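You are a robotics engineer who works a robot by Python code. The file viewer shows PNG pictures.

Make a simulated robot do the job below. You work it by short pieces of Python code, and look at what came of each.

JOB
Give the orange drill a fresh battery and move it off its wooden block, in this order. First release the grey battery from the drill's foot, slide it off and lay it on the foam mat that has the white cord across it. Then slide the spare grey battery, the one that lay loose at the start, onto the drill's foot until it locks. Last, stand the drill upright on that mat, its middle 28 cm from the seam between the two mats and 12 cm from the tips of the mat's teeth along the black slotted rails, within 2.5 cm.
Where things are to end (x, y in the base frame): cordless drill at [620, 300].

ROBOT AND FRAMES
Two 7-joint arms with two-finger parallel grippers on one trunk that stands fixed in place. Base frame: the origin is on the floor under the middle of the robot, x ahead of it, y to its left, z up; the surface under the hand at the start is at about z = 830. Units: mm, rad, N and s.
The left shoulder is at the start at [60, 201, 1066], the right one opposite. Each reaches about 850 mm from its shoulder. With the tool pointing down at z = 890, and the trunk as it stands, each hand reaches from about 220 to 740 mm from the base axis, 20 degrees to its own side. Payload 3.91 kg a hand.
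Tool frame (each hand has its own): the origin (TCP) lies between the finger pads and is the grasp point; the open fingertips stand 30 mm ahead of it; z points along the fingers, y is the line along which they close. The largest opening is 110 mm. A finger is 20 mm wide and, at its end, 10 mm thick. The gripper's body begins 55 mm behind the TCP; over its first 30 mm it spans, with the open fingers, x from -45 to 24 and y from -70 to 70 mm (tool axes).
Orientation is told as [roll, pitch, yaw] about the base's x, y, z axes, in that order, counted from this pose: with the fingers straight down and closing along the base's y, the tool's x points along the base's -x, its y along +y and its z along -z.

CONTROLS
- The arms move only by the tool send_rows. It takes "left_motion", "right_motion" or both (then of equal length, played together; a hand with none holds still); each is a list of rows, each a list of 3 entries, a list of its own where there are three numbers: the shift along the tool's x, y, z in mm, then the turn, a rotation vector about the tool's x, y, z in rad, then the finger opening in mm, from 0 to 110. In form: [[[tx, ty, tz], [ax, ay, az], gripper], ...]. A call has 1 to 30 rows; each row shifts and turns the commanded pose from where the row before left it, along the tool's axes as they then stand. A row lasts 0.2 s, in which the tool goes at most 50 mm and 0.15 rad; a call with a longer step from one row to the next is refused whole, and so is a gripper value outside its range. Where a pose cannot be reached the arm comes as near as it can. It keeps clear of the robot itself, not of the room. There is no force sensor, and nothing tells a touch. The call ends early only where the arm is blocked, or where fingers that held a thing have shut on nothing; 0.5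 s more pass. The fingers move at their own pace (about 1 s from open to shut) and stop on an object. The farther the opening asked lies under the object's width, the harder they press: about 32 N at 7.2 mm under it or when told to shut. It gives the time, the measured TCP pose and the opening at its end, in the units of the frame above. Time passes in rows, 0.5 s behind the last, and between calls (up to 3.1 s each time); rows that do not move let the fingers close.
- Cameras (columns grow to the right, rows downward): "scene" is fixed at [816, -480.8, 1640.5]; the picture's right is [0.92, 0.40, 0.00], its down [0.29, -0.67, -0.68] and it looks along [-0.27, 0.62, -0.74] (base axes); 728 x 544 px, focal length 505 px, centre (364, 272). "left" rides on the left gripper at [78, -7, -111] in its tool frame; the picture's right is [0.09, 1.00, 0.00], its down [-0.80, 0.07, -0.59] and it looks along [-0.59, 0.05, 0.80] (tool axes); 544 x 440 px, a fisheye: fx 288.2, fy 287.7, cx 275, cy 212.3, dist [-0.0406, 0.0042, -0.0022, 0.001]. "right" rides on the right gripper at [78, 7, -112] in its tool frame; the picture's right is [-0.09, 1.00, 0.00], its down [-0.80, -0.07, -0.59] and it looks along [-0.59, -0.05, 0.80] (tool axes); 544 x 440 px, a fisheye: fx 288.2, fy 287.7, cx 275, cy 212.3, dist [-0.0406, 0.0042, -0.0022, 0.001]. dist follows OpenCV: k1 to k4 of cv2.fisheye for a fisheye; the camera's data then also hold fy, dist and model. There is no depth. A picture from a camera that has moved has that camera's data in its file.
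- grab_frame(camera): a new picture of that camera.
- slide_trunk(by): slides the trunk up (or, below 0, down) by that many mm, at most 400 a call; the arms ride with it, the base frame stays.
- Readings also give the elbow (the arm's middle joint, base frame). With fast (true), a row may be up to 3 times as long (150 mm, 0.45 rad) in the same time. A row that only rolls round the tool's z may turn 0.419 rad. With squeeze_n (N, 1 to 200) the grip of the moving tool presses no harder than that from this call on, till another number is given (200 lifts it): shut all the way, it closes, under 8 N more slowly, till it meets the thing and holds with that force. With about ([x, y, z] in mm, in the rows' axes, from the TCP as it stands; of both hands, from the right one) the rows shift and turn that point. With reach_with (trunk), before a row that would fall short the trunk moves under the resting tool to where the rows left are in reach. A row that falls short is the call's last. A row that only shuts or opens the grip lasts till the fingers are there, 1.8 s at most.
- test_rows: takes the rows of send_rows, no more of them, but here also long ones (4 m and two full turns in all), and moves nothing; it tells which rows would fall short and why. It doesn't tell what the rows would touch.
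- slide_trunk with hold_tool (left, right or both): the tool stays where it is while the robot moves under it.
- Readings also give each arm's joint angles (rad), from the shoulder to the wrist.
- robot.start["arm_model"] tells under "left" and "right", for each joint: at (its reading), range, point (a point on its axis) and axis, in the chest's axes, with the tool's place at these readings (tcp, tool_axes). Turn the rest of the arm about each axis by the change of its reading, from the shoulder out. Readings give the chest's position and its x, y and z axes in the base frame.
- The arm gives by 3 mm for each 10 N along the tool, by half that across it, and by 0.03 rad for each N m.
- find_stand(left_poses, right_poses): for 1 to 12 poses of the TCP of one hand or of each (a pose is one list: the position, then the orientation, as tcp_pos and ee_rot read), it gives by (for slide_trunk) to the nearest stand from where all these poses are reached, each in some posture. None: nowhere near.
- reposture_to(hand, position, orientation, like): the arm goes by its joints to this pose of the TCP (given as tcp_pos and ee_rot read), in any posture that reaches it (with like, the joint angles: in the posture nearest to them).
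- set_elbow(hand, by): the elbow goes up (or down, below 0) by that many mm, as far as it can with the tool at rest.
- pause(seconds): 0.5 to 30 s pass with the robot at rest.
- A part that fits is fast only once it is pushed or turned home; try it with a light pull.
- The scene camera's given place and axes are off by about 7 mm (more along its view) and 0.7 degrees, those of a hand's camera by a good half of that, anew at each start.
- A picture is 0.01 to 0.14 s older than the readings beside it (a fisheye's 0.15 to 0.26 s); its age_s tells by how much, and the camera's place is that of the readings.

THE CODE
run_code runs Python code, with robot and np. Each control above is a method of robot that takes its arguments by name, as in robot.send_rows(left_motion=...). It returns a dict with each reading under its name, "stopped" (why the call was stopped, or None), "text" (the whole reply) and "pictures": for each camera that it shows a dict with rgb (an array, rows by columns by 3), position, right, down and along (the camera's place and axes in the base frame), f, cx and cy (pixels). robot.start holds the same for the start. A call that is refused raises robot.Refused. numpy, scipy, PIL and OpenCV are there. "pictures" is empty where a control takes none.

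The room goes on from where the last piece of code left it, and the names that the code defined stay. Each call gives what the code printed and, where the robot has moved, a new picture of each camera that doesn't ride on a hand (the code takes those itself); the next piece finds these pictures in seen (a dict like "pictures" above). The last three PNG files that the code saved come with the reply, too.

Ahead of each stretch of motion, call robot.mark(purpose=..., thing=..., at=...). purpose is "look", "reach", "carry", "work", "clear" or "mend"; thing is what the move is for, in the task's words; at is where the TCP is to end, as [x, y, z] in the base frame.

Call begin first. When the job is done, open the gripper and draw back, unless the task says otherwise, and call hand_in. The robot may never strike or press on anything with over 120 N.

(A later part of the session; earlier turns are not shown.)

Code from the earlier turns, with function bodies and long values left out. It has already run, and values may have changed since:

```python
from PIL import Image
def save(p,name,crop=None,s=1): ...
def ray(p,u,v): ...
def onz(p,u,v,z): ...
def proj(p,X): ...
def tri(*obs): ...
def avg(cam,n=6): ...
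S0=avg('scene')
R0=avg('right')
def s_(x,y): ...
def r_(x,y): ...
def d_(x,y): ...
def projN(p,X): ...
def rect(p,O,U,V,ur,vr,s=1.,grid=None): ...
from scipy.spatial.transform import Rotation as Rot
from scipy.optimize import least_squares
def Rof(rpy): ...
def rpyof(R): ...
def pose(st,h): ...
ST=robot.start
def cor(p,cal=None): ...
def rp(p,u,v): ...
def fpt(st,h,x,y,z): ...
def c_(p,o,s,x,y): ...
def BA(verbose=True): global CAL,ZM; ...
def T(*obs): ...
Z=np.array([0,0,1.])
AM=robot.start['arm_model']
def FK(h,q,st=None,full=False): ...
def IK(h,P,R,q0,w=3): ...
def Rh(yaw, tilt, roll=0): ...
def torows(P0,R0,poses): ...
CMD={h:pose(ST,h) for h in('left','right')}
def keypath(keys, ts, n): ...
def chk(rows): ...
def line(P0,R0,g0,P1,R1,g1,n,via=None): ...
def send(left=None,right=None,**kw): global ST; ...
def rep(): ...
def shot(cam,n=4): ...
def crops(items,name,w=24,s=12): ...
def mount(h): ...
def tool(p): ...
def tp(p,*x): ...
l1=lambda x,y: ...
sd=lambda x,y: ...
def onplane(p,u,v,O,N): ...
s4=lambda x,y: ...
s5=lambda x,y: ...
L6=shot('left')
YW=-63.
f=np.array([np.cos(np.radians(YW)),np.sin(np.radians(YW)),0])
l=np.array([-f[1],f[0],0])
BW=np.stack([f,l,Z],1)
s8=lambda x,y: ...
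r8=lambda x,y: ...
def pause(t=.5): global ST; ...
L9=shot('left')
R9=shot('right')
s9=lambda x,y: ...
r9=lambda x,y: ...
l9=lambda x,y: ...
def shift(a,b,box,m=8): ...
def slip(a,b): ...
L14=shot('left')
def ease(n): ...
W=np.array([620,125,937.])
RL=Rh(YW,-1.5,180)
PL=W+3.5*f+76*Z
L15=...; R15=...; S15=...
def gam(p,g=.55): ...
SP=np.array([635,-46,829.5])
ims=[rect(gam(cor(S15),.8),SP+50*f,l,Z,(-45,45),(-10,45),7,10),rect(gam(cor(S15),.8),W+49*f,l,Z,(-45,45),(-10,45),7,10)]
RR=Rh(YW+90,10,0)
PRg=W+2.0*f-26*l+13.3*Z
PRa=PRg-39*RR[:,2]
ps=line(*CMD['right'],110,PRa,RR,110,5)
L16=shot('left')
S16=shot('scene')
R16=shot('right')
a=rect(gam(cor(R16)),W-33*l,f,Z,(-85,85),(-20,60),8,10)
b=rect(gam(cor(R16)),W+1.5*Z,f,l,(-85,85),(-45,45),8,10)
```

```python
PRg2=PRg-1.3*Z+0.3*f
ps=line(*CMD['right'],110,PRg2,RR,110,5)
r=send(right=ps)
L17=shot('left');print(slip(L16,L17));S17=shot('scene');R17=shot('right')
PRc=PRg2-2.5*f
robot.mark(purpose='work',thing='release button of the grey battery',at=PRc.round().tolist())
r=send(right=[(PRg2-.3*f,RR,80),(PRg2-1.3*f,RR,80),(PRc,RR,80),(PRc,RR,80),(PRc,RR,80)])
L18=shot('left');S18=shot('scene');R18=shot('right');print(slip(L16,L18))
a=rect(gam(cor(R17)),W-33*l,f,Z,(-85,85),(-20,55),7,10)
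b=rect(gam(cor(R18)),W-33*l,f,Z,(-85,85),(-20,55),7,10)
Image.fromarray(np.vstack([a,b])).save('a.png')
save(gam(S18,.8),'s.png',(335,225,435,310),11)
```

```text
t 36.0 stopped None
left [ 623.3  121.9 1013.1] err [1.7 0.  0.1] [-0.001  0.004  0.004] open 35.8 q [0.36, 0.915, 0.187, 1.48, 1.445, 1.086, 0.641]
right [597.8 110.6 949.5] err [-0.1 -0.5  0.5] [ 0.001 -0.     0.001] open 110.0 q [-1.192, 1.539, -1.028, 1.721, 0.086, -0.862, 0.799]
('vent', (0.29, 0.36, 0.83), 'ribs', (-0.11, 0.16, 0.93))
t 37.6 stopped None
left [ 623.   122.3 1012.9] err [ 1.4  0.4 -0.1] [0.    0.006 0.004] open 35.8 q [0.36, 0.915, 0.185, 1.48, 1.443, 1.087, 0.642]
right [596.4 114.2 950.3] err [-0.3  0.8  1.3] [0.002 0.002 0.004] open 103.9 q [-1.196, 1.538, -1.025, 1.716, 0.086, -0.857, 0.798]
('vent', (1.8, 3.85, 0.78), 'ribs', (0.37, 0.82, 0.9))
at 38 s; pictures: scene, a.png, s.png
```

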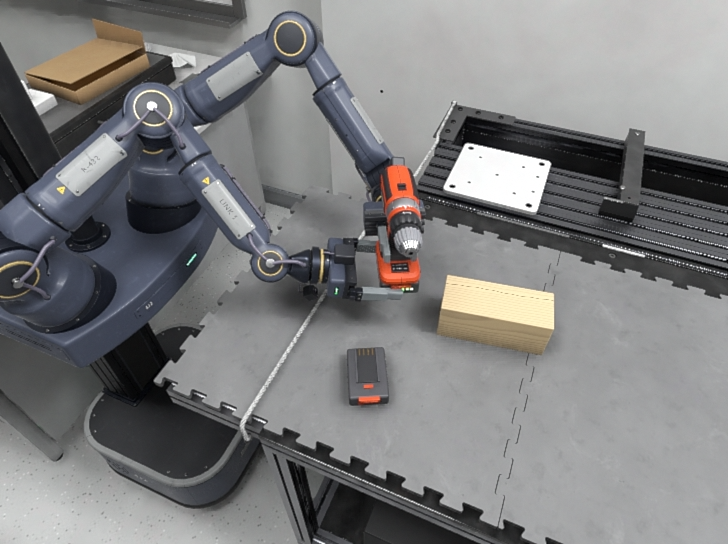

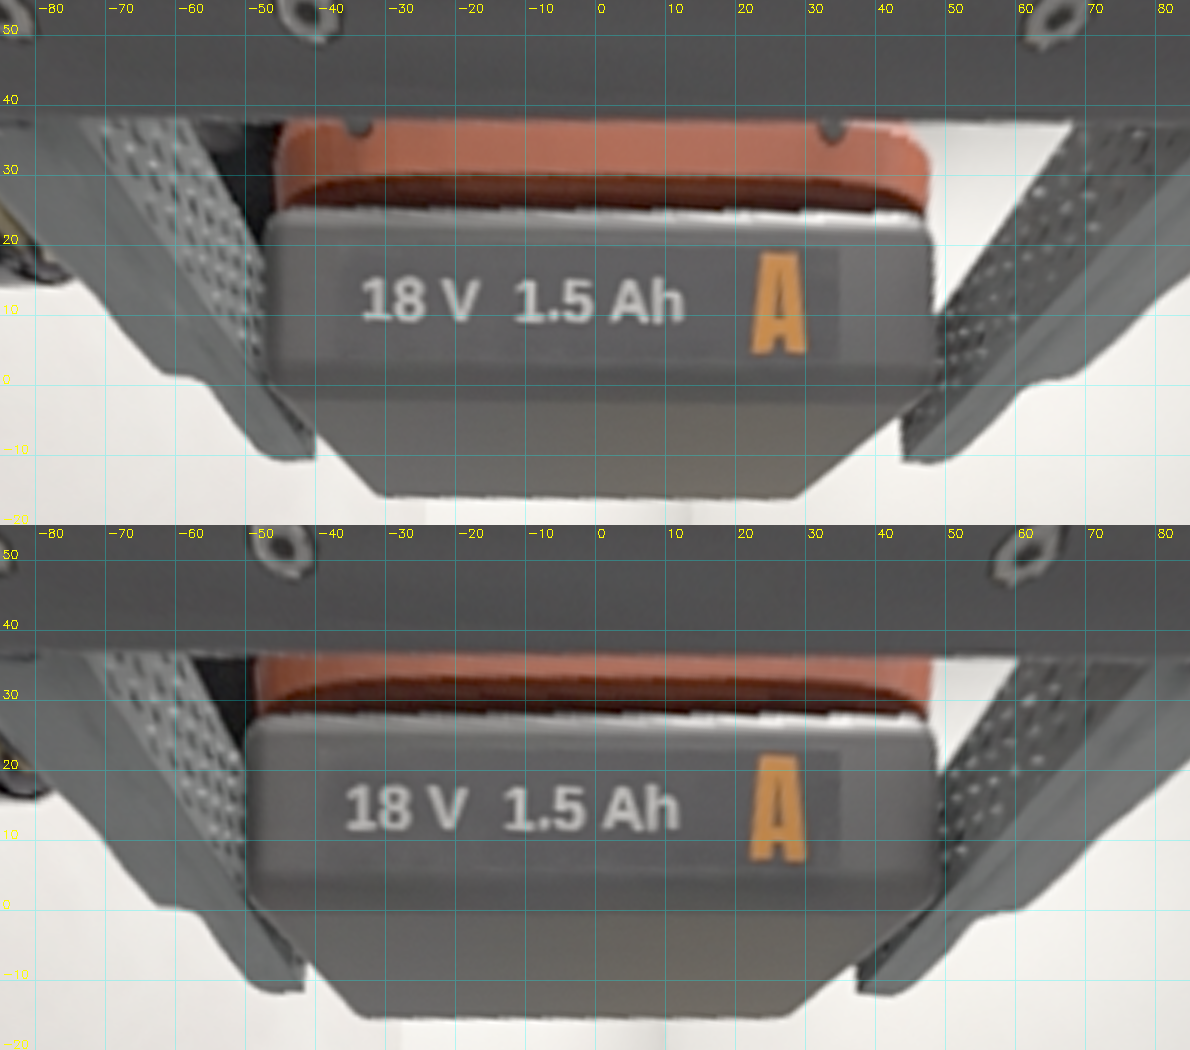

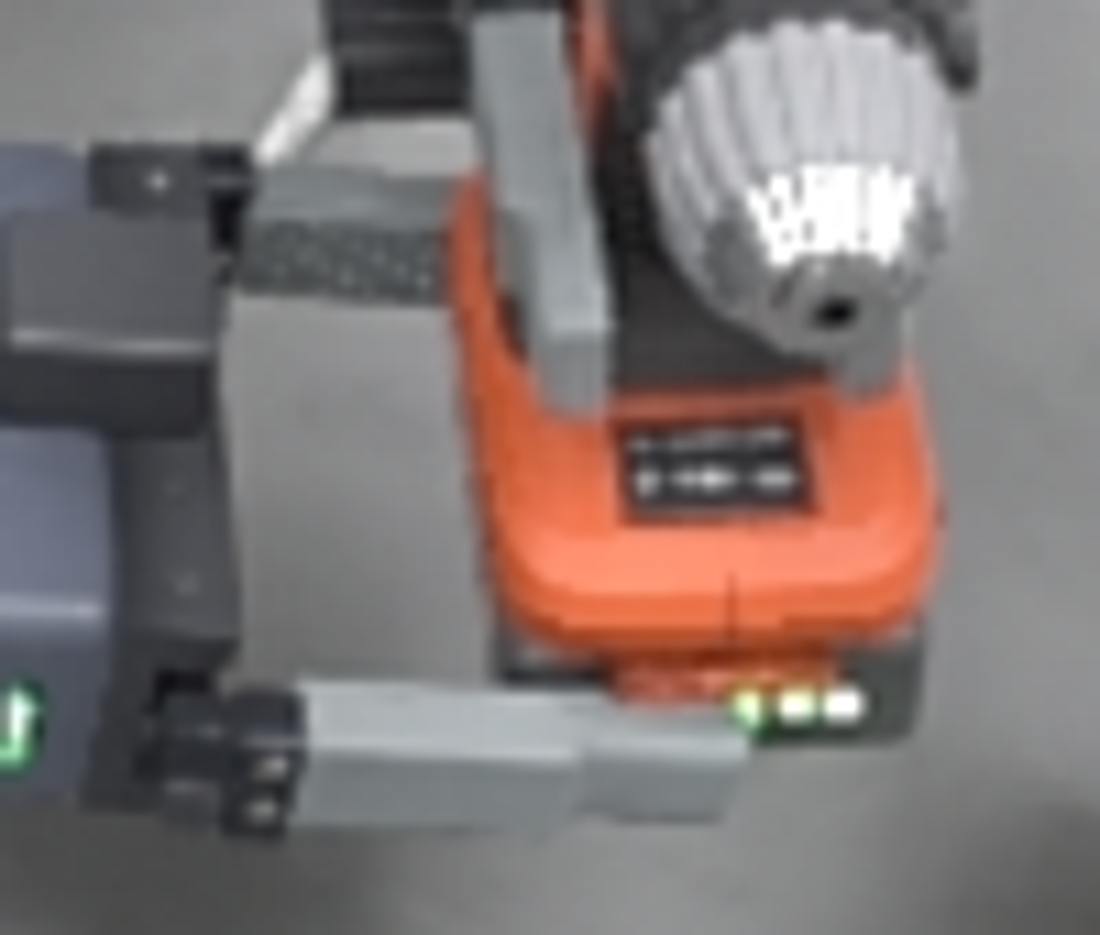

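```python
S18b=shot('scene',10)
SA=dict(S15);SA['rgb']=(S15['rgb']+S16['rgb'])/2
ims=[rect(gam(cor(p),.8),W+50*f,l,Z,(-45,45),(-15,50),7,5) for p in(SA,S18b)]
ims2=[rect(gam(cor(p),.8),O+50*f,l,Z,(-45,45),(-15,50),7,5) for p,O in((S17,W),(S18b,SP))]
Image.fromarray(np.vstack([np.hstack(ims),np.hstack(ims2)])).save('b.png')
def near(p,box,s): return np.array(Image.fromarray(np.uint8(gam(p,.8)['rgb'])).crop(box).resize(((box[2]-box[0])*s,(box[3]-box[1])*s),Image.NEAREST))
Image.fromarray(np.vstack([np.hstack([near(SA,(380,276,420,298),18),near(S18b,(380,276,420,298),18)]),np.hstack([near(S18b,(349,388,389,410),18),near(S0,(497,305,537,327),18)])])).save('a.png')
```

```text
at 38 s; pictures: b.png, a.png
```

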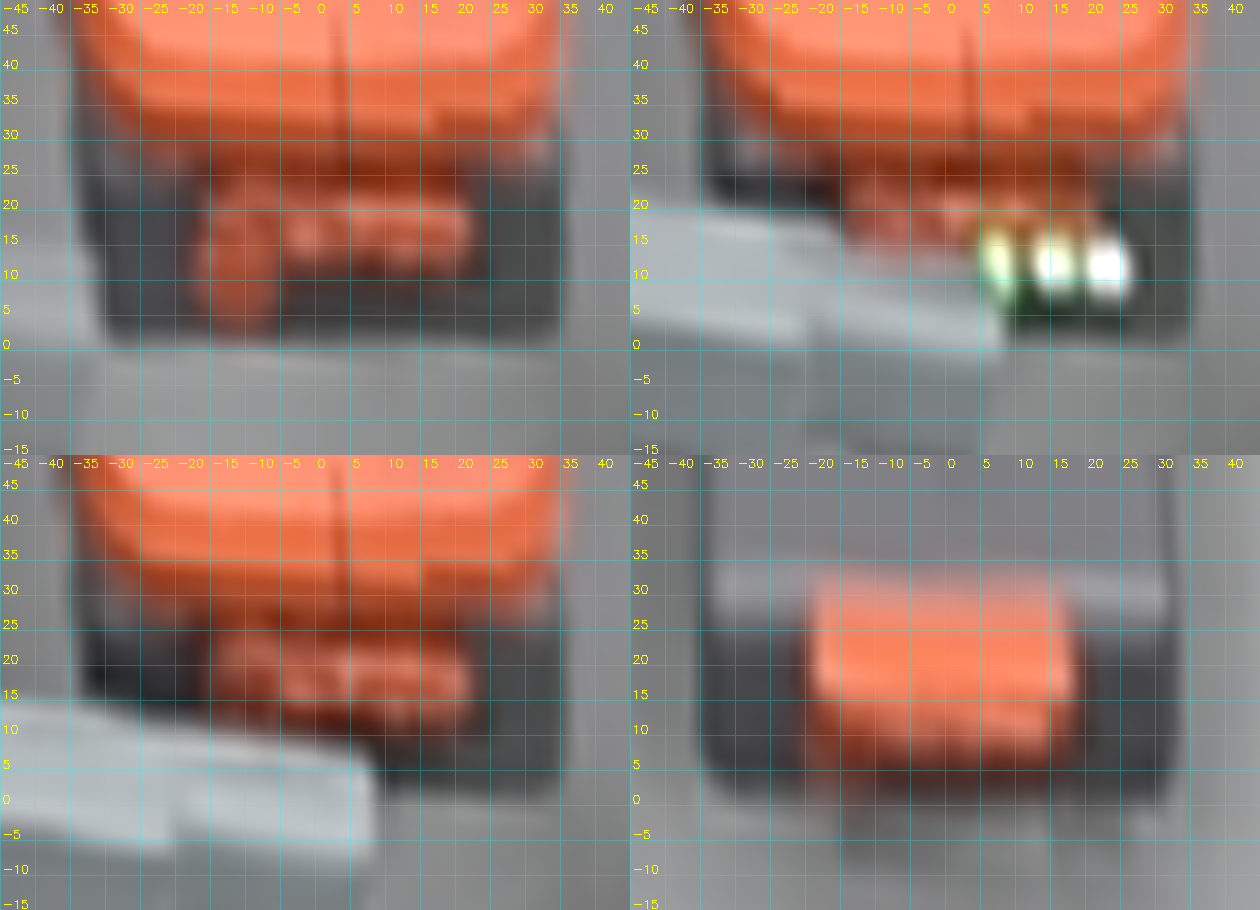

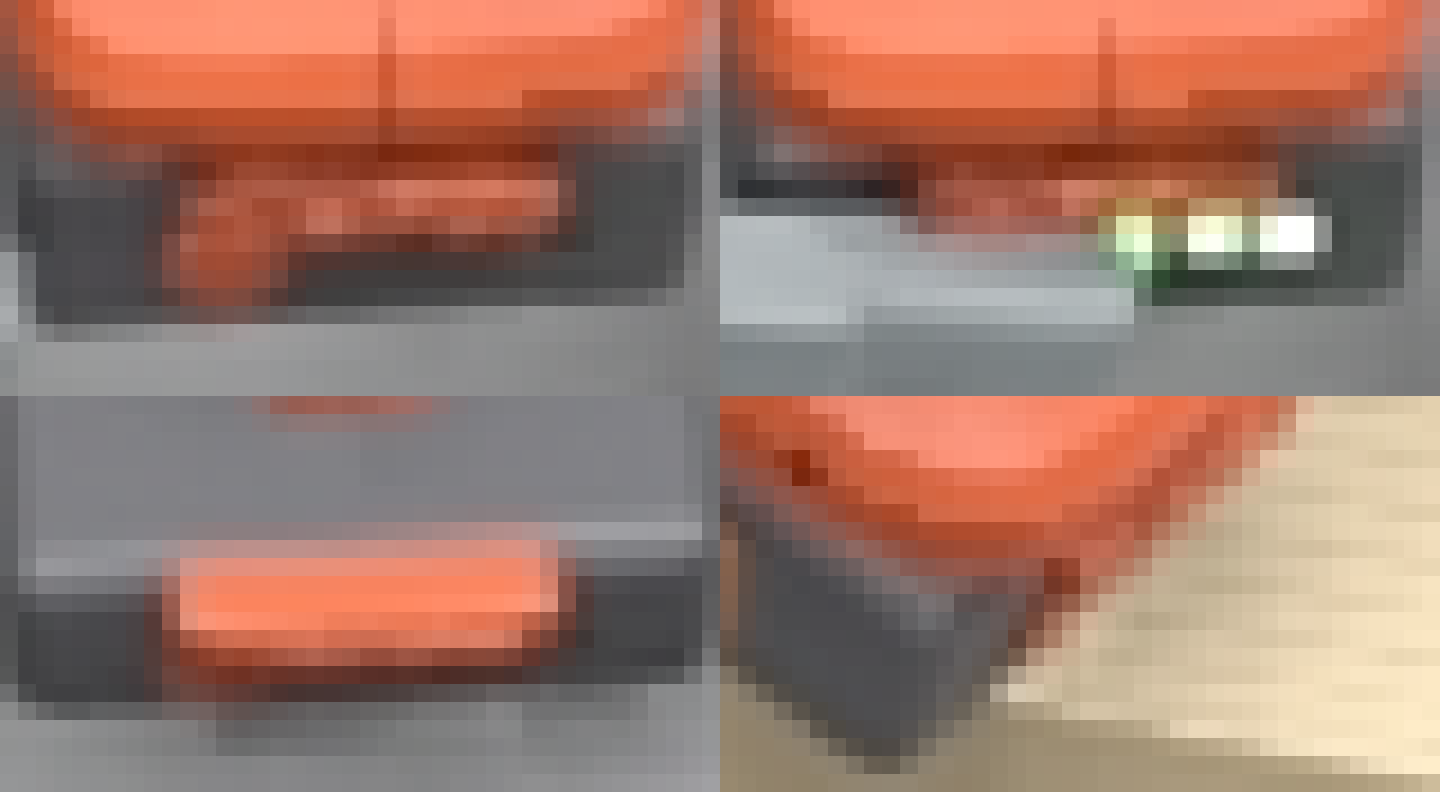

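```python
def axes(y): a=np.radians(y);f_=np.array([np.cos(a),np.sin(a),0]);return f_,np.array([-f_[1],f_[0],0])
def boxpts(lo,hi,d=9):
    g=[np.linspace(a,b,max(2,int((b-a)/d)+1)) for a,b in zip(lo,hi)];X=np.stack(np.meshgrid(*g,indexing='ij'),-1).reshape(-1,3)
    return X[((X==np.array(lo))|(X==np.array(hi))).any(1)]
def handpts(P,R,g):
    X=np.vstack([boxpts((-10,g/2,-55),(10,g/2+15,30)),boxpts((-10,-g/2-15,-55),(10,-g/2,30)),boxpts((-28,-60,-110),(28,60,-55)),boxpts((-45,-16,-95),(-24,16,-60)),boxpts((40,-22,-142),(104,22,-105)),boxpts((-42,-42,-160),(42,42,-110)),boxpts((-52,-52,-250),(52,52,-160),13)])
    return P+X@R.T
DR=np.vstack([boxpts((-50,-37,0),(57,37,52)),boxpts((-43,-18,52),(25,18,135)),boxpts((-81,-29,135),(110,29,195))])
def drillpts(P,R):
    f_=R[:,2]*[1,1,0];f_/=np.linalg.norm(f_);return P-3.5*f_-76*Z+DR@np.stack([f_,np.cross(Z,f_),Z])
from scipy.spatial import cKDTree
ENV=np.vstack([SP+boxpts((-50,-34,0),(57,34,33))@BW.T,np.array([812,155,830])+boxpts((-101,-44,0),(101,44,85))@Rot.from_euler('z',9,degrees=True).as_matrix().T])
def dist(A,B): return round(float(cKDTree(A).query(B)[0].min()))
Y2=-128.;f2,l2=axes(Y2);B2=np.stack([f2,l2,Z],1);W2=np.array([440,45,955.])
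PL2=W2+3.5*f2+76*Z;RL2=Rh(Y2,-1.5,180);RR2=Rh(Y2+270,5,0)
PRg=W2+3.3*f2+30*l2+15*Z;PRa=PRg-50*RR2[:,2]
out=PRg2-62*RR[:,2]
n=24
pr0=[(PRc+1.2*f,RR,110),(PRg2,RR,110),(PRg2,RR,110)]
pr=keypath([[*PRg2,27,10,0,110],[*out,27,10,0,110],[540,-10,985,55,9,0,110],[545,-70,985,100,7,0,110],[*(PRa-35*RR2[:,2]),135,5,0,110],[*PRa,Y2+270,5,0,110]],[0,.13,.36,.62,.86,1],n)
pl=keypath([[*PL,YW,-1.5,180,0],[*PL,YW,-1.5,180,0],[545,125,1022,-92,-1.5,180,0],[*PL2,Y2,-1.5,180,0],[*PL2,Y2,-1.5,180,0]],[0,.14,.52,.93,1],n)
ql=np.array(ST['left_joint angles']);qr=np.array(ST['right_joint angles'])
for i,(a,b) in enumerate(zip(pl,pr)):
    ql,el=IK('left',a[0],a[1],ql);qr,er=IK('right',b[0],b[1],qr)
    H=handpts(*b);D=drillpts(a[0],a[1])
    pts=FK('right',qr,full=True)[2];fa=np.linspace(pts[3],pts[5],12)
    print(i,dist(H,D),dist(H,handpts(a[0],a[1],36)),dist(H,ENV),dist(fa,D),'|',ql.round(2),round(el),qr.round(2),round(er))
print(chk(torows(*CMD['left'],pl)),chk(torows(PRg2,RR,pr)))
exr=[(PRg,RR2,110),(PRg+90*f2,RR2,110),(np.array([790,-85,865.]),Rh(35,38,0),110)]
print(robot.test_rows(left_motion=torows(*CMD['left'],pl+[pl[-1]]*3),right_motion=torows(*CMD['right'],pr+exr))['text'])
```

```text
0 3 10 84 199 | [0.36 0.92 0.18 1.47 1.44 1.09 0.64] 0 [-1.21  1.54 -1.02  1.74  0.1  -0.87  0.8 ] 0
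1 4 10 85 211 | [0.36 0.92 0.18 1.47 1.44 1.09 0.64] 0 [-1.23  1.53 -1.02  1.79  0.1  -0.89  0.8 ] 0
2 5 16 87 225 | [0.36 0.92 0.18 1.47 1.44 1.09 0.64] 0 [-1.26  1.52 -1.02  1.85  0.11 -0.92  0.8 ] 0
3 10 19 89 241 | [0.36 0.92 0.18 1.47 1.44 1.09 0.64] 0 [-1.29  1.51 -1.02  1.91  0.11 -0.95  0.8 ] 0
4 19 18 90 252 | [0.36 0.92 0.18 1.47 1.44 1.09 0.64] 0 [-1.29  1.49 -1.02  1.95  0.1  -0.98  0.8 ] 0
5 27 16 91 259 | [0.36 0.92 0.18 1.47 1.43 1.1  0.65] 0 [-1.26  1.47 -1.04  1.99  0.03 -1.05  0.82] 0
6 38 25 95 262 | [0.36 0.92 0.18 1.46 1.4  1.13 0.67] 0 [-1.19  1.44 -1.08  2.02 -0.11 -1.2   0.85] 0
7 50 54 101 265 | [0.36 0.92 0.17 1.45 1.35 1.18 0.7 ] 0 [-1.08  1.42 -1.15  2.03 -0.3  -1.4   0.87] 0
8 55 62 107 255 | [0.36 0.92 0.15 1.43 1.28 1.25 0.74] 0 [-0.95  1.41 -1.22  1.99 -0.48 -1.61  0.88] 0
9 52 69 108 232 | [0.36 0.93 0.14 1.4  1.21 1.33 0.79] 0 [-0.84  1.42 -1.27  1.91 -0.62 -1.79  0.87] 0
10 62 86 108 204 | [0.35 0.93 0.13 1.37 1.13 1.42 0.82] 0 [-0.72  1.44 -1.32  1.79 -0.75 -1.95  0.86] 0
11 85 110 108 188 | [0.35 0.94 0.12 1.35 1.07 1.5  0.84] 0 [-0.57  1.35 -1.22  1.62 -1.01 -2.    0.77] 0
12 105 130 101 193 | [0.34 0.94 0.12 1.33 1.01 1.57 0.86] 0 [-0.42  1.27 -1.07  1.44 -1.27 -2.    0.72] 0
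13 98 121 88 199 | [0.31 0.95 0.13 1.33 0.96 1.63 0.87] 0 [-0.3   1.23 -0.91  1.26 -1.49 -2.    0.73] 0
14 89 106 70 197 | [0.28 0.96 0.13 1.34 0.9  1.68 0.87] 0 [-0.2   1.23 -0.71  1.1  -1.69 -2.    0.77] 0
15 75 95 47 188 | [0.24 0.97 0.14 1.35 0.86 1.72 0.87] 0 [-0.1   1.25 -0.47  0.94 -1.92 -2.    0.84] 0
16 55 72 28 186 | [0.2  0.98 0.16 1.36 0.82 1.74 0.87] 0 [-0.01  1.29 -0.17  0.8  -2.17 -2.    0.94] 0
17 43 48 22 188 | [0.17 0.99 0.16 1.36 0.79 1.76 0.87] 0 [ 0.07  1.36  0.16  0.7  -2.45 -2.    1.05] 0
18 37 34 21 190 | [0.15 1.   0.17 1.37 0.77 1.77 0.87] 0 [ 0.13  1.42  0.45  0.65 -2.7  -2.    1.14] 0
19 33 25 20 191 | [0.14 1.   0.17 1.37 0.77 1.78 0.87] 0 [ 0.15  1.45  0.62  0.64 -2.85 -2.    1.2 ] 1
20 27 20 19 186 | [0.14 1.   0.17 1.37 0.77 1.78 0.87] 0 [ 0.14  1.45  0.61  0.67 -2.85 -2.    1.18] 2
21 21 19 18 183 | [0.14 1.   0.17 1.37 0.77 1.78 0.87] 0 [ 0.13  1.45  0.61  0.68 -2.85 -2.    1.18] 1
22 16 19 18 180 | [0.14 1.   0.17 1.37 0.77 1.78 0.87] 0 [ 0.13  1.45  0.6   0.7  -2.85 -2.    1.17] 0
23 13 19 17 180 | [0.14 1.   0.17 1.37 0.77 1.78 0.87] 0 [ 0.13  1.44  0.6   0.72 -2.85 -1.98  1.17] 0
(np.float64(24.777331005946557), np.float64(0.11525622901714422)) (np.float64(24.83845387793431), np.float64(0.18989789953102063))
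every row is in reach
at 38 s; pictures: scene
```

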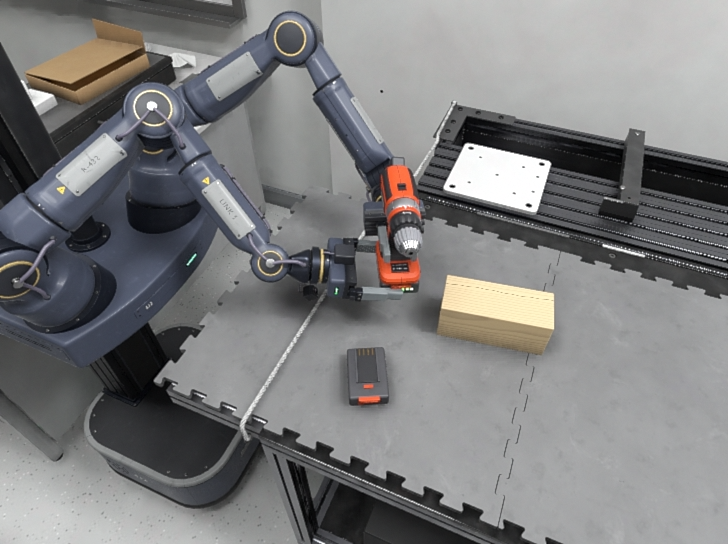

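```python
def IKm(h,P,R,q0,w=3):
    rg=np.array(AM[h]['range']);q0=np.array(q0,float)
    def r(q):
        p,rr=FK(h,q);return np.r_[p-P,300*Rot.from_matrix(R.T@rr).as_rotvec(),w*(q-q0),3*np.maximum(0,q-rg[:,1]+.35),3*np.maximum(0,rg[:,0]+.35-q)]
    s=least_squares(r,np.clip(q0,rg[:,0]+.02,rg[:,1]-.02),bounds=(rg[:,0]+.01,rg[:,1]-.01),xtol=1e-4,ftol=1e-4)
    return s.x,np.linalg.norm(s.fun[:6])
def plan2(W2,Y2,n=28):
    f2,l2=axes(Y2);PL2=W2+3.5*f2+76*Z;RR2=Rh(Y2+270,5,0)
    PRg=W2+3.3*f2+30*l2+15*Z;PRa=PRg-45*RR2[:,2];a=PRa-38*RR2[:,2]
    pr=keypath([[*PRg2,27,10,0,110],[*out,27,10,0,110],[495,10,980,54,9,0,110],[*(a+[15,5,3]),Y2+270-42,7,0,110],[*a,Y2+270-6,5,0,110],[*PRa,Y2+270,5,0,110]],[0,.12,.35,.61,.87,1],n)
    m=(PL+PL2)/2+[0,25,0]
    pl=keypath([[*PL,YW,-1.5,180,0],[*PL,YW,-1.5,180,0],[*m,(YW+Y2)/2,-1.5,180,0],[*PL2,Y2,-1.5,180,0],[*PL2,Y2,-1.5,180,0]],[0,.13,.54,.95,1],n)
    return pl,pr,PRg,RR2,f2
for w,Y in(((370,40),-135),((370,20),-140),((350,20),-135),((390,40),-140),((370,60),-135)):
    pl,pr,PRg,RR2,f2=plan2(np.array([*w,955.]),Y,12)
    ql=np.array(ST['left_joint angles']);qr=np.array(ST['right_joint angles'])
    for a in pl: ql,el=IKm('left',a[0],a[1],ql)
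    mx=0
    for b in pr+[(PRg,RR2)]: qr,er=IKm('right',b[0],b[1],qr);mx=max(mx,abs(qr[5]))
    q2,_=IKm('right',PRg+90*f2,RR2,qr)
    print(w,Y,ql.round(2),qr.round(2),round(mx,2),q2.round(2),FK('right',qr,full=True)[2][3].round(),FK('left',ql,full=True)[2][3].round())
```

```text
(370, 40) -135 [0.16 0.93 0.24 1.6  0.67 1.71 0.8 ] [-0.26  1.1  -0.26  1.47 -2.22 -1.79  0.57] 2.0 [-0.18  0.96 -0.31  1.76 -2.36 -1.74  0.39] [ 353. -180. 1237.] [ 329.  312. 1242.]
(370, 20) -140 [0.11 0.98 0.28 1.54 0.64 1.74 0.84] [-0.25  1.06 -0.34  1.55 -2.18 -1.78  0.51] 2.0 [-0.18  0.92 -0.39  1.83 -2.33 -1.73  0.32] [ 347. -189. 1248.] [ 342.  296. 1232.]
(350, 20) -135 [0.1  0.91 0.22 1.68 0.71 1.66 0.76] [-0.25  1.05 -0.3   1.56 -2.25 -1.79  0.5 ] 2.0 [-0.17  0.92 -0.35  1.83 -2.4  -1.73  0.32] [ 347. -188. 1249.] [ 327.  299. 1253.]
(390, 40) -140 [0.16 1.01 0.31 1.46 0.59 1.8  0.88] [-0.26  1.1  -0.32  1.45 -2.14 -1.79  0.57] 2.0 [-0.2   0.96 -0.36  1.76 -2.28 -1.74  0.38] [ 353. -178. 1237.] [ 344.  308. 1220.]
(370, 60) -135 [0.21 0.91 0.26 1.6  0.63 1.74 0.8 ] [-0.32  1.12 -0.29  1.45 -2.16 -1.79  0.58] 2.0 [-0.25  0.98 -0.33  1.75 -2.3  -1.74  0.39] [ 352. -161. 1236.] [ 324.  325. 1242.]
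at 38 s; pictures: none, as the robot has not moved
```

```python
W2=np.array([385,35,952.]);Y2=-138.;f2,l2=axes(Y2);B2=np.stack([f2,l2,Z],1)
pl,pr,PRg,RR2,_=plan2(W2,Y2,27)
cl=[(dist(handpts(*b),drillpts(a[0],a[1])),dist(handpts(*b),handpts(a[0],a[1],36)),dist(handpts(*b),ENV),round(handpts(*b)[:,2].min())) for a,b in zip(pl,pr)]
print(cl)
PL2,RL2,_=pl[-1];PRa=pr[-1][0]
pr_=[(PRc+.5*f,RR,110),(PRc+1.5*f,RR,110),(PRg2,RR,110)]+pr;pl_=[(PL,RL,0)]*3+pl
c1,c2=chk(torows(*CMD['left'],pl_)),chk(torows(*CMD['right'],pr_));print(c1,c2)
exr=[(PRg,RR2,110),(PRg+90*f2,RR2,110)]
t=robot.test_rows(left_motion=torows(*CMD['left'],pl+[pl[-1]]*2),right_motion=torows(*CMD['right'],pr+exr))['text'];print(t)
ok=t.startswith('every') and max(c1[1],c2[1])<.15 and min(c[0] for c in cl[6:-3])>=14 and min(c[1] for c in cl[3:])>=12
print(ok)
if ok:
    robot.mark(purpose='mend',thing='grey battery on the drill',at=PRg.round().tolist())
    r=send(left=pl_,right=pr_)
    L19=shot('left');S19=shot('scene');R19=shot('right');print(slip(L16,L19));save(R19,'r.png',None,2);save(L19,'l.png',None,1)
```

```text
[(2, 9, 82, 866), (2, 10, 85, 867), (3, 11, 86, 869), (3, 18, 88, 872), (15, 18, 90, 875), (27, 18, 91, 878), (36, 25, 94, 882), (41, 40, 97, 887), (44, 59, 101, 891), (49, 75, 103, 893), (57, 77, 104, 893), (59, 74, 105, 892), (53, 77, 105, 891), (59, 86, 106, 889), (58, 85, 107, 888), (55, 77, 109, 886), (60, 73, 113, 885), (51, 76, 113, 883), (40, 60, 102, 882), (36, 45, 93, 881), (37, 37, 86, 880), (37, 30, 82, 879), (32, 23, 79, 879), (25, 19, 78, 878), (18, 19, 77, 877), (12, 19, 77, 877), (9, 19, 78, 876)]
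(np.float64(22.178579080449516), np.float64(0.10959809176022367)) (np.float64(18.87116718560867), np.float64(0.1376347903314588))
every row is in reach
True
t 45.2 stopped None
left [ 383.5   30.8 1027.1] err [ 1.1 -1.9 -0.9] [0.004 0.006 0.007] open 35.8 q [0.099, 0.981, 0.204, 1.497, 0.67, 1.782, 0.82]
right [433.5 -22.8 972.1] err [0.9 0.  1.2] [-0.001  0.002 -0.007] open 110.0 q [-0.19, 1.122, -0.33, 1.328, -2.201, -1.899, 0.606]
('vent', (-7.07, -4.63, 0.75), 'ribs', (-1.41, -0.68, 0.58))
at 45 s; pictures: scene, r.png, l.png
```

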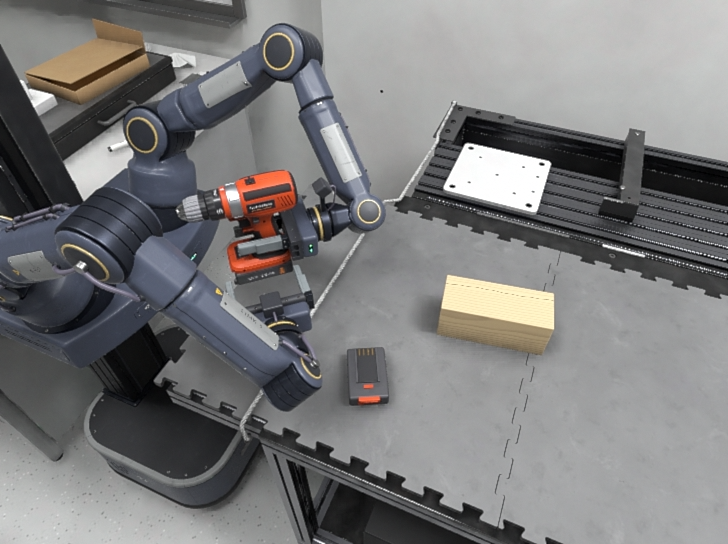

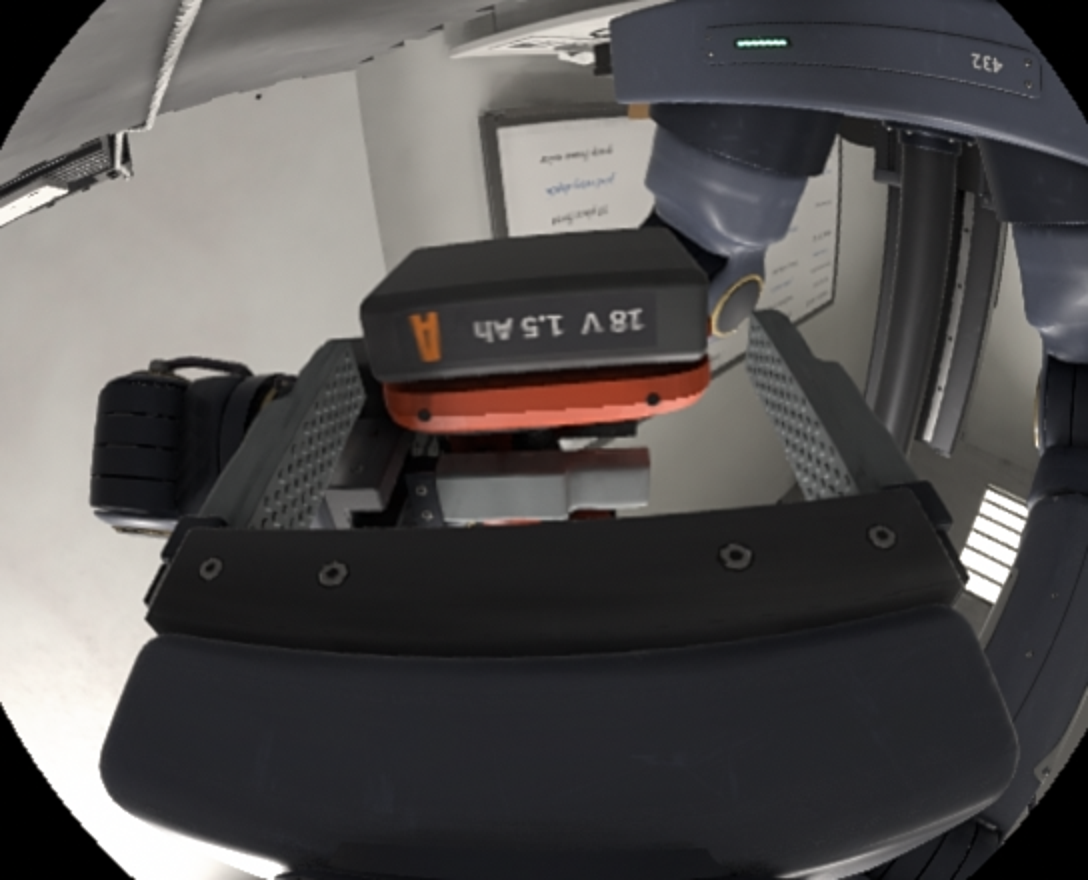

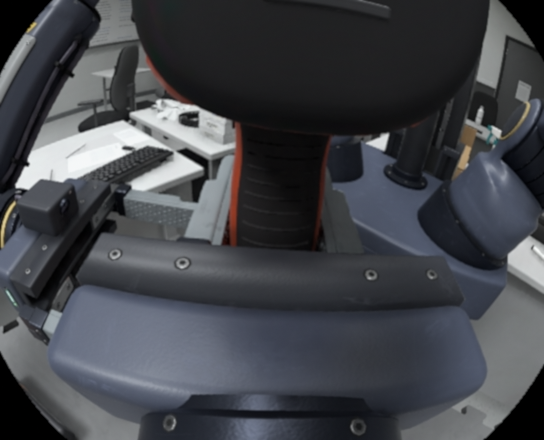

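```python
pause(.5)
L19=shot('left');S19=shot('scene');R19=shot('right');print(slip(L16,L19))
def at(p,P,R):
    # the picture with its camera placed by a given tool pose
    t,M=mount(p['cam']);q=dict(p);q['position']=P+R@t;q['right'],q['down'],q['along']=(R@M).T;return q
Q=cor(at(R19,*CMD['right']))
print((tool(R19)[0]-W2)@B2,(PRa-W2)@B2,(tool(L19)[0]-W2)@B2,'cam',(Q['position']-W2)@B2)
a=rect(gam(Q),W2+33*l2,-f2,Z,(-85,85),(-20,60),8,10)
b=rect(gam(Q),W2,-f2,-l2,(-85,85),(-45,45),8,10)
Image.fromarray(np.vstack([a,b])).save('a.png')
Image.fromarray(rect(gam(cor(S19),.8),W2+34*l2,-f2,Z,(-130,260),(-40,220),3.5,20)).save('s.png')
```

```text
t 45.7
left [ 383.4   30.8 1027.1] err [ 1.  -1.9 -0.9] [0.004 0.007 0.004] open 35.8 q [0.099, 0.981, 0.204, 1.497, 0.67, 1.782, 0.82]
right [433.5 -22.8 972.1] err [0.9 0.  1.2] [-0.001  0.002 -0.007] open 110.0 q [-0.19, 1.122, -0.33, 1.328, -2.201, -1.899, 0.606]
('vent', (-7.14, -4.62, 0.75), 'ribs', (-1.46, -0.69, 0.57))
[ 3.807 77.443 20.774] [ 3.3   74.829 18.922] [ 2.536  3.175 74.971] cam [ 10.668 186.774 -47.518]
at 46 s; pictures: scene, a.png, s.png
```

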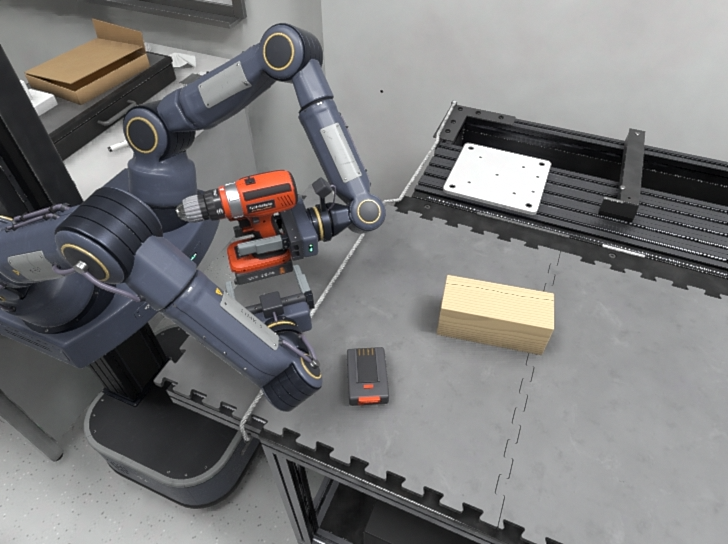

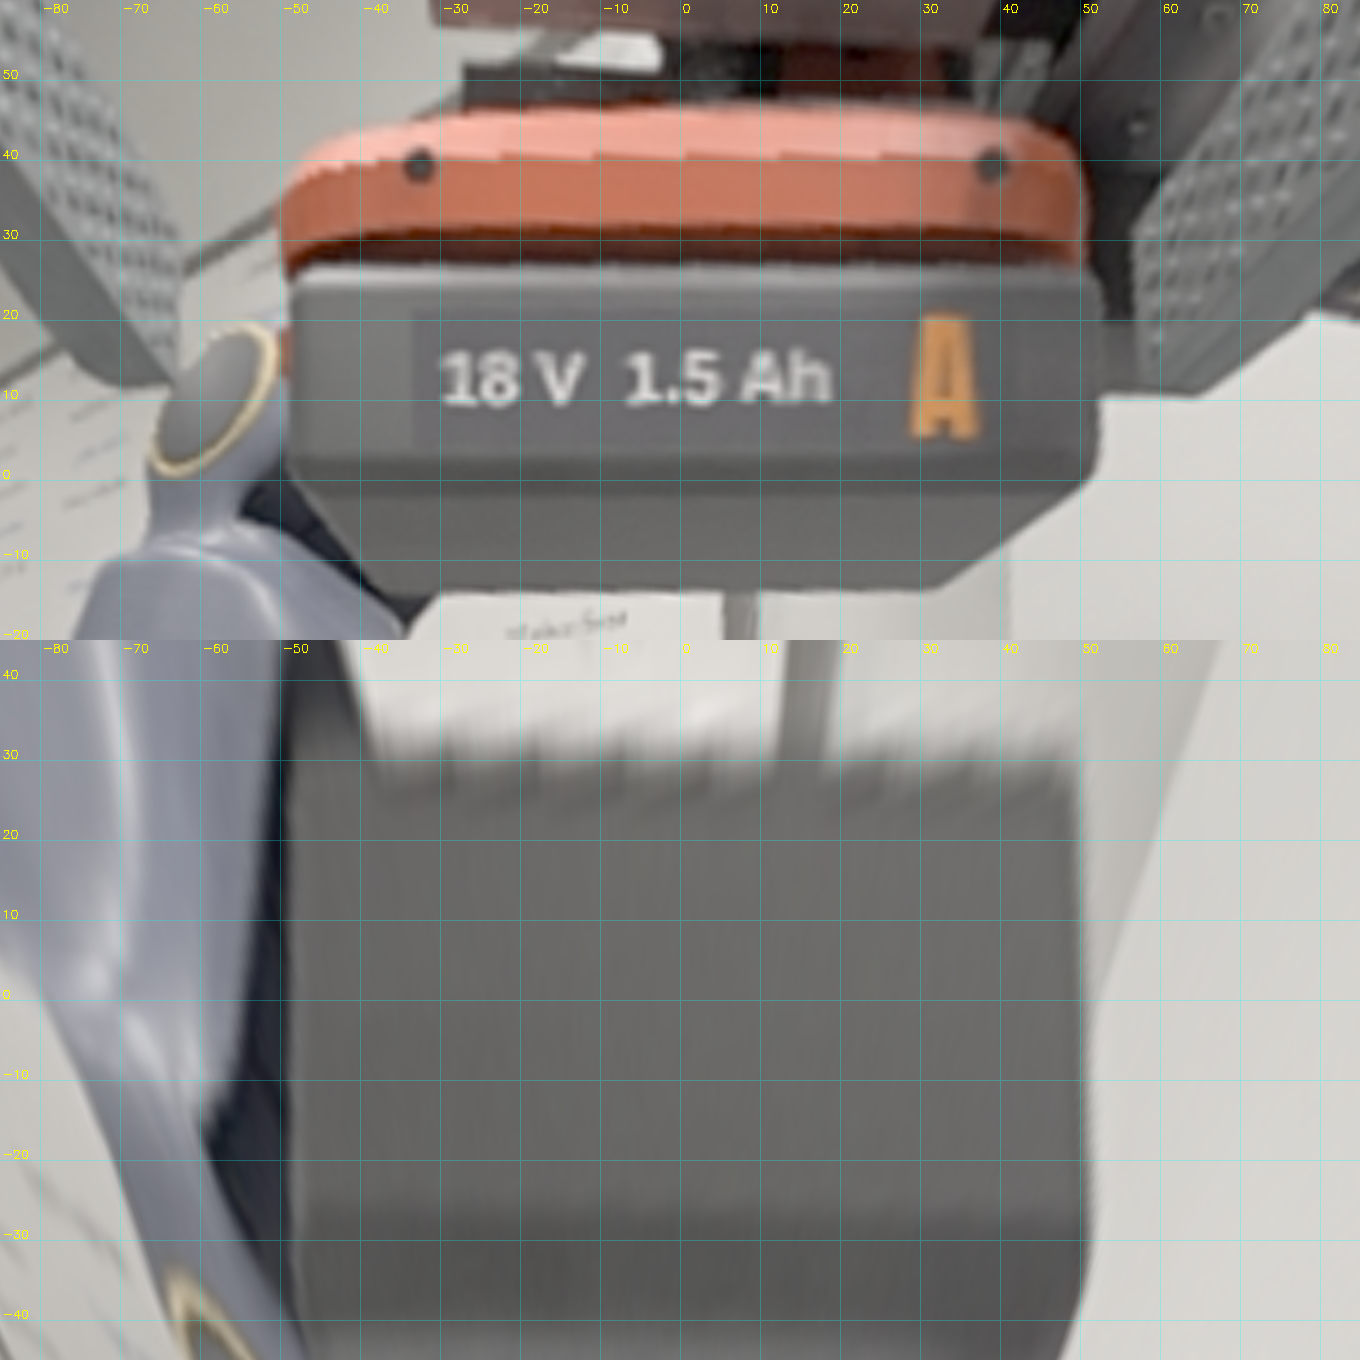

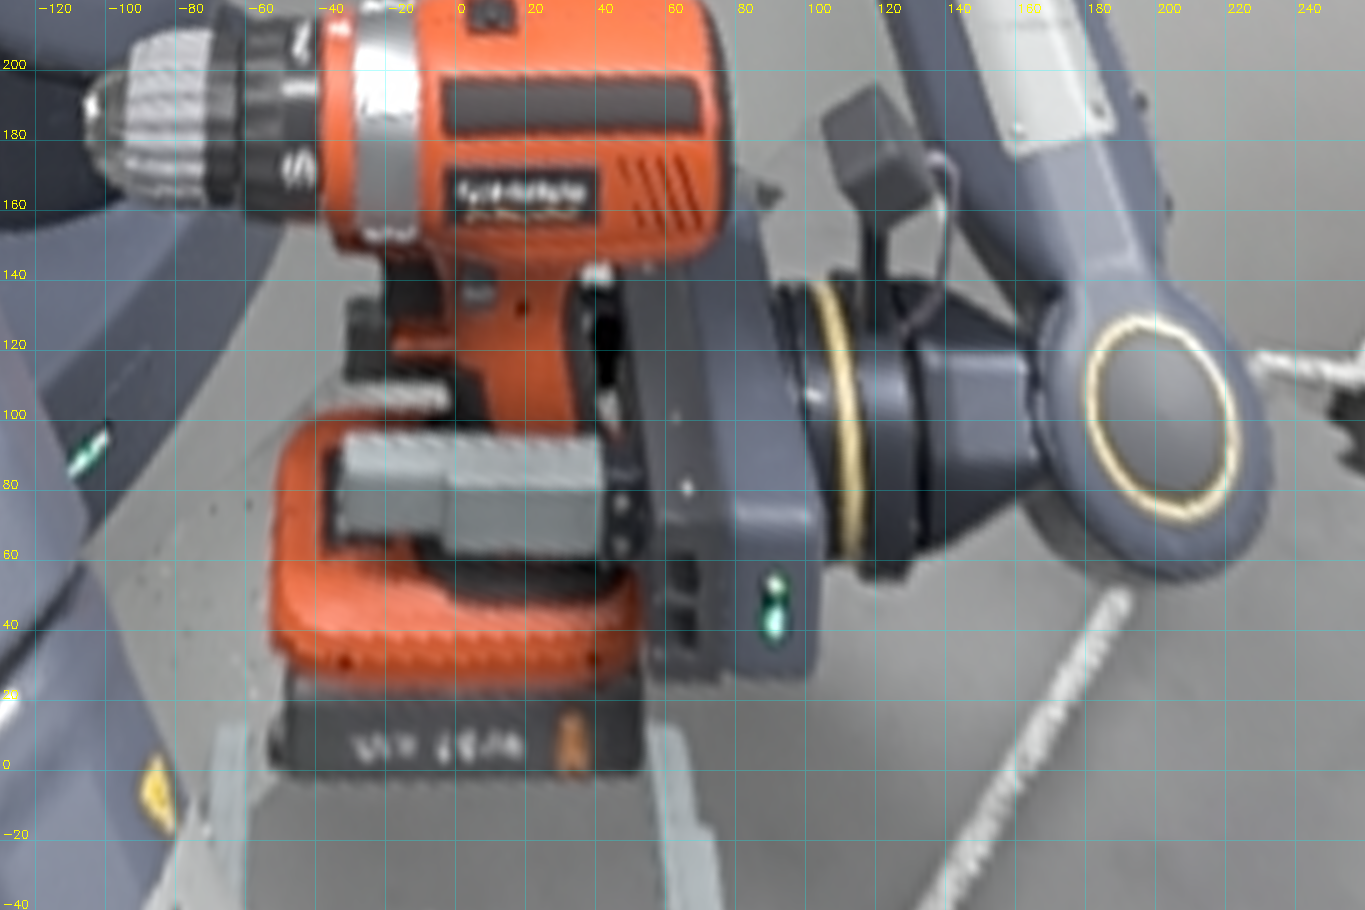

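```python
RR3=Rh(Y2+270.7,5,0)
PRg=W2+1.4*f2+33.3*l2+16*Z
robot.mark(purpose='reach',thing='grey battery on the drill',at=PRg.round().tolist())
P0,R0_=CMD['right']
a=PRg-37*RR3[:,2]
ps=line(P0,R0_,110,a,RR3,110,2)+line(a,RR3,110,PRg,RR3,110,5)
r=send(right=ps)
L20=shot('left');print(slip(L19,L20));S20=shot('scene');R20=shot('right')
a=rect(gam(cor(at(R20,*CMD['right']))),W2+35*l2,-f2,Z,(-85,85),(-25,50),7,10)
Image.fromarray(a).save('a.png')
Image.fromarray(rect(gam(cor(S20),.8),W2+34*l2,-f2,Z,(-100,100),(-40,120),5,20)).save('s.png')
```

```text
t 47.4 stopped None
left [ 377.8   35.2 1026.2] err [-4.6  2.5 -1.8] [0.041 0.041 0.046] open 36.8 q [0.115, 0.946, 0.187, 1.553, 0.691, 1.751, 0.843]
right [417.1  -1.6 968.3] err [ 10.9 -10.9   0.3] [-0.005  0.004 -0.059] open 110.0 q [-0.18, 1.087, -0.244, 1.433, -2.203, -1.77, 0.609]
('vent', (-20.0, 0.45, 0.83), 'ribs', (-4.9, 2.87, 0.61))
at 47 s; pictures: scene, a.png, s.png
```

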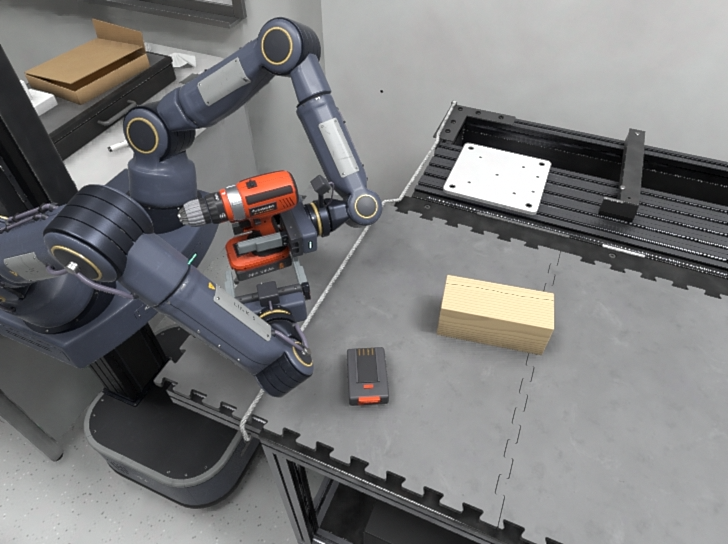

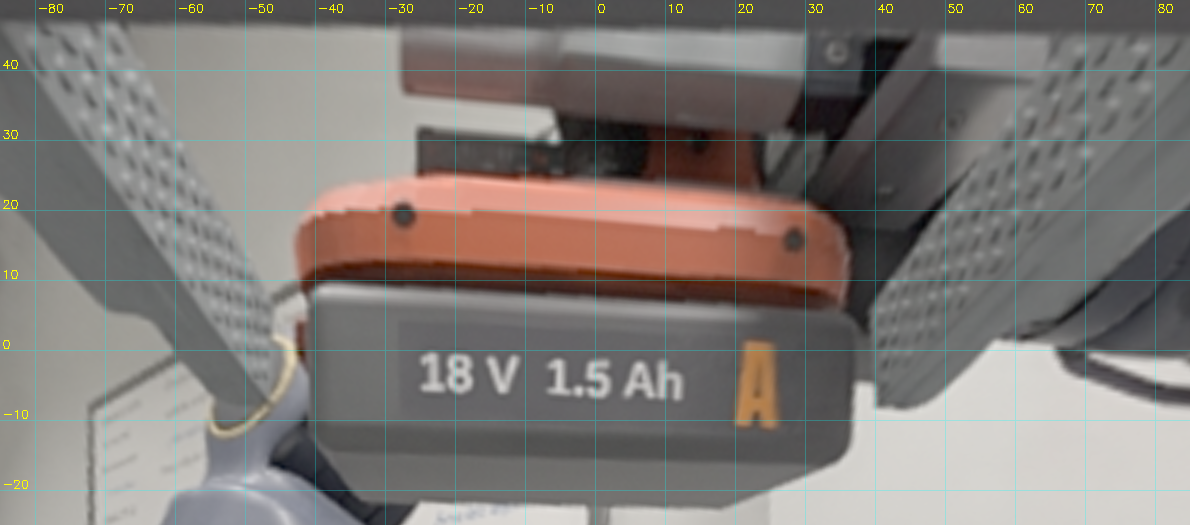

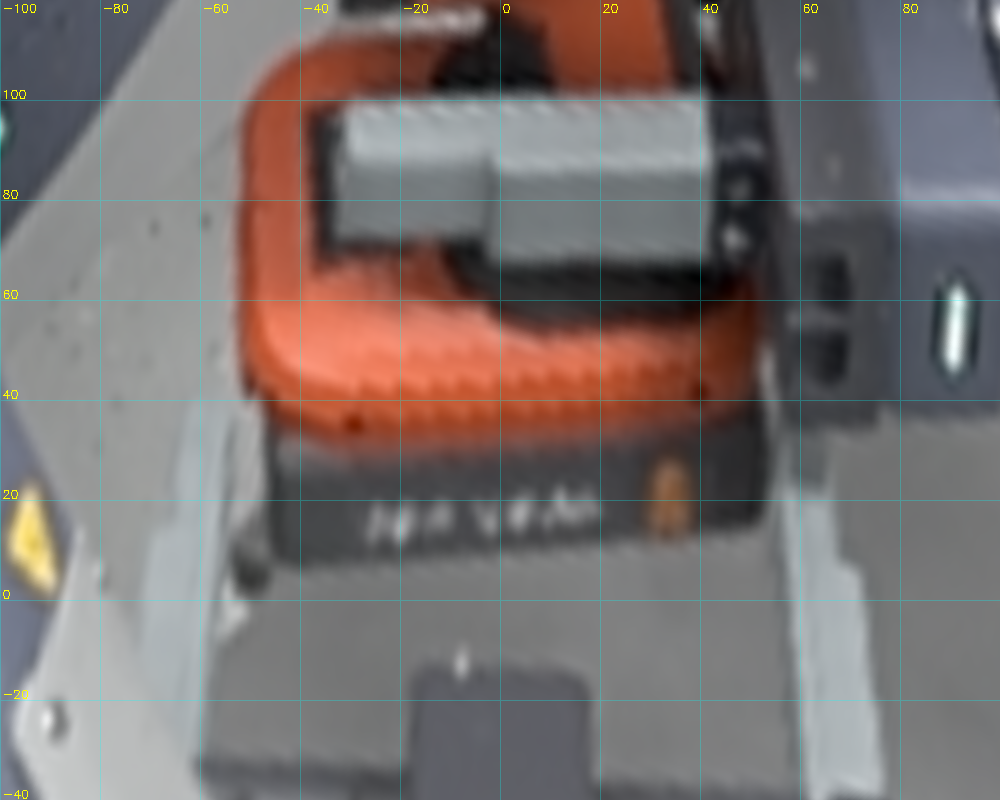

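```python
a=PRg-39*RR3[:,2]
robot.mark(purpose='mend',thing='grey battery on the drill',at=(a-4*f2).round().tolist())
ps=line(PRg,RR3,110,a,RR3,110,4)+[(a-4*f2,RR3,110)]*2
r=send(right=ps)
L21=shot('left');print(slip(L19,L21));S21=shot('scene');R21=shot('right')
Q=cor(at(R21,*CMD['right']));print((CMD['right'][0]-W2)@B2,(Q['position']-W2)@B2)
a=rect(gam(Q),W2+35*l2,-f2,Z,(-85,85),(-20,60),8,10)
b=rect(gam(Q),W2,-f2,-l2,(-85,85),(-45,45),8,10)
Image.fromarray(np.vstack([a,b])).save('a.png')
Image.fromarray(np.hstack([L19['rgb'],L21['rgb']]).astype(np.uint8)).save('l.png')
```

```text
t 48.8 stopped None
left [ 384.2   29.8 1027.9] err [ 1.8 -2.9 -0.1] [0.004 0.005 0.007] open 37.0 q [0.099, 0.976, 0.204, 1.504, 0.672, 1.778, 0.819]
right [435.9 -18.1 973. ] err [ 0.3 -1.5  1.6] [ 0.001 -0.    -0.002] open 110.0 q [-0.155, 1.124, -0.246, 1.302, -2.244, -1.871, 0.649]
('vent', (-20.0, 3.87, 0.58), 'ribs', (-5.8, 4.64, 0.5))
[-3.075 72.149 19.399] [  2.925 184.176 -47.041]
at 49 s; pictures: scene, a.png, l.png
```

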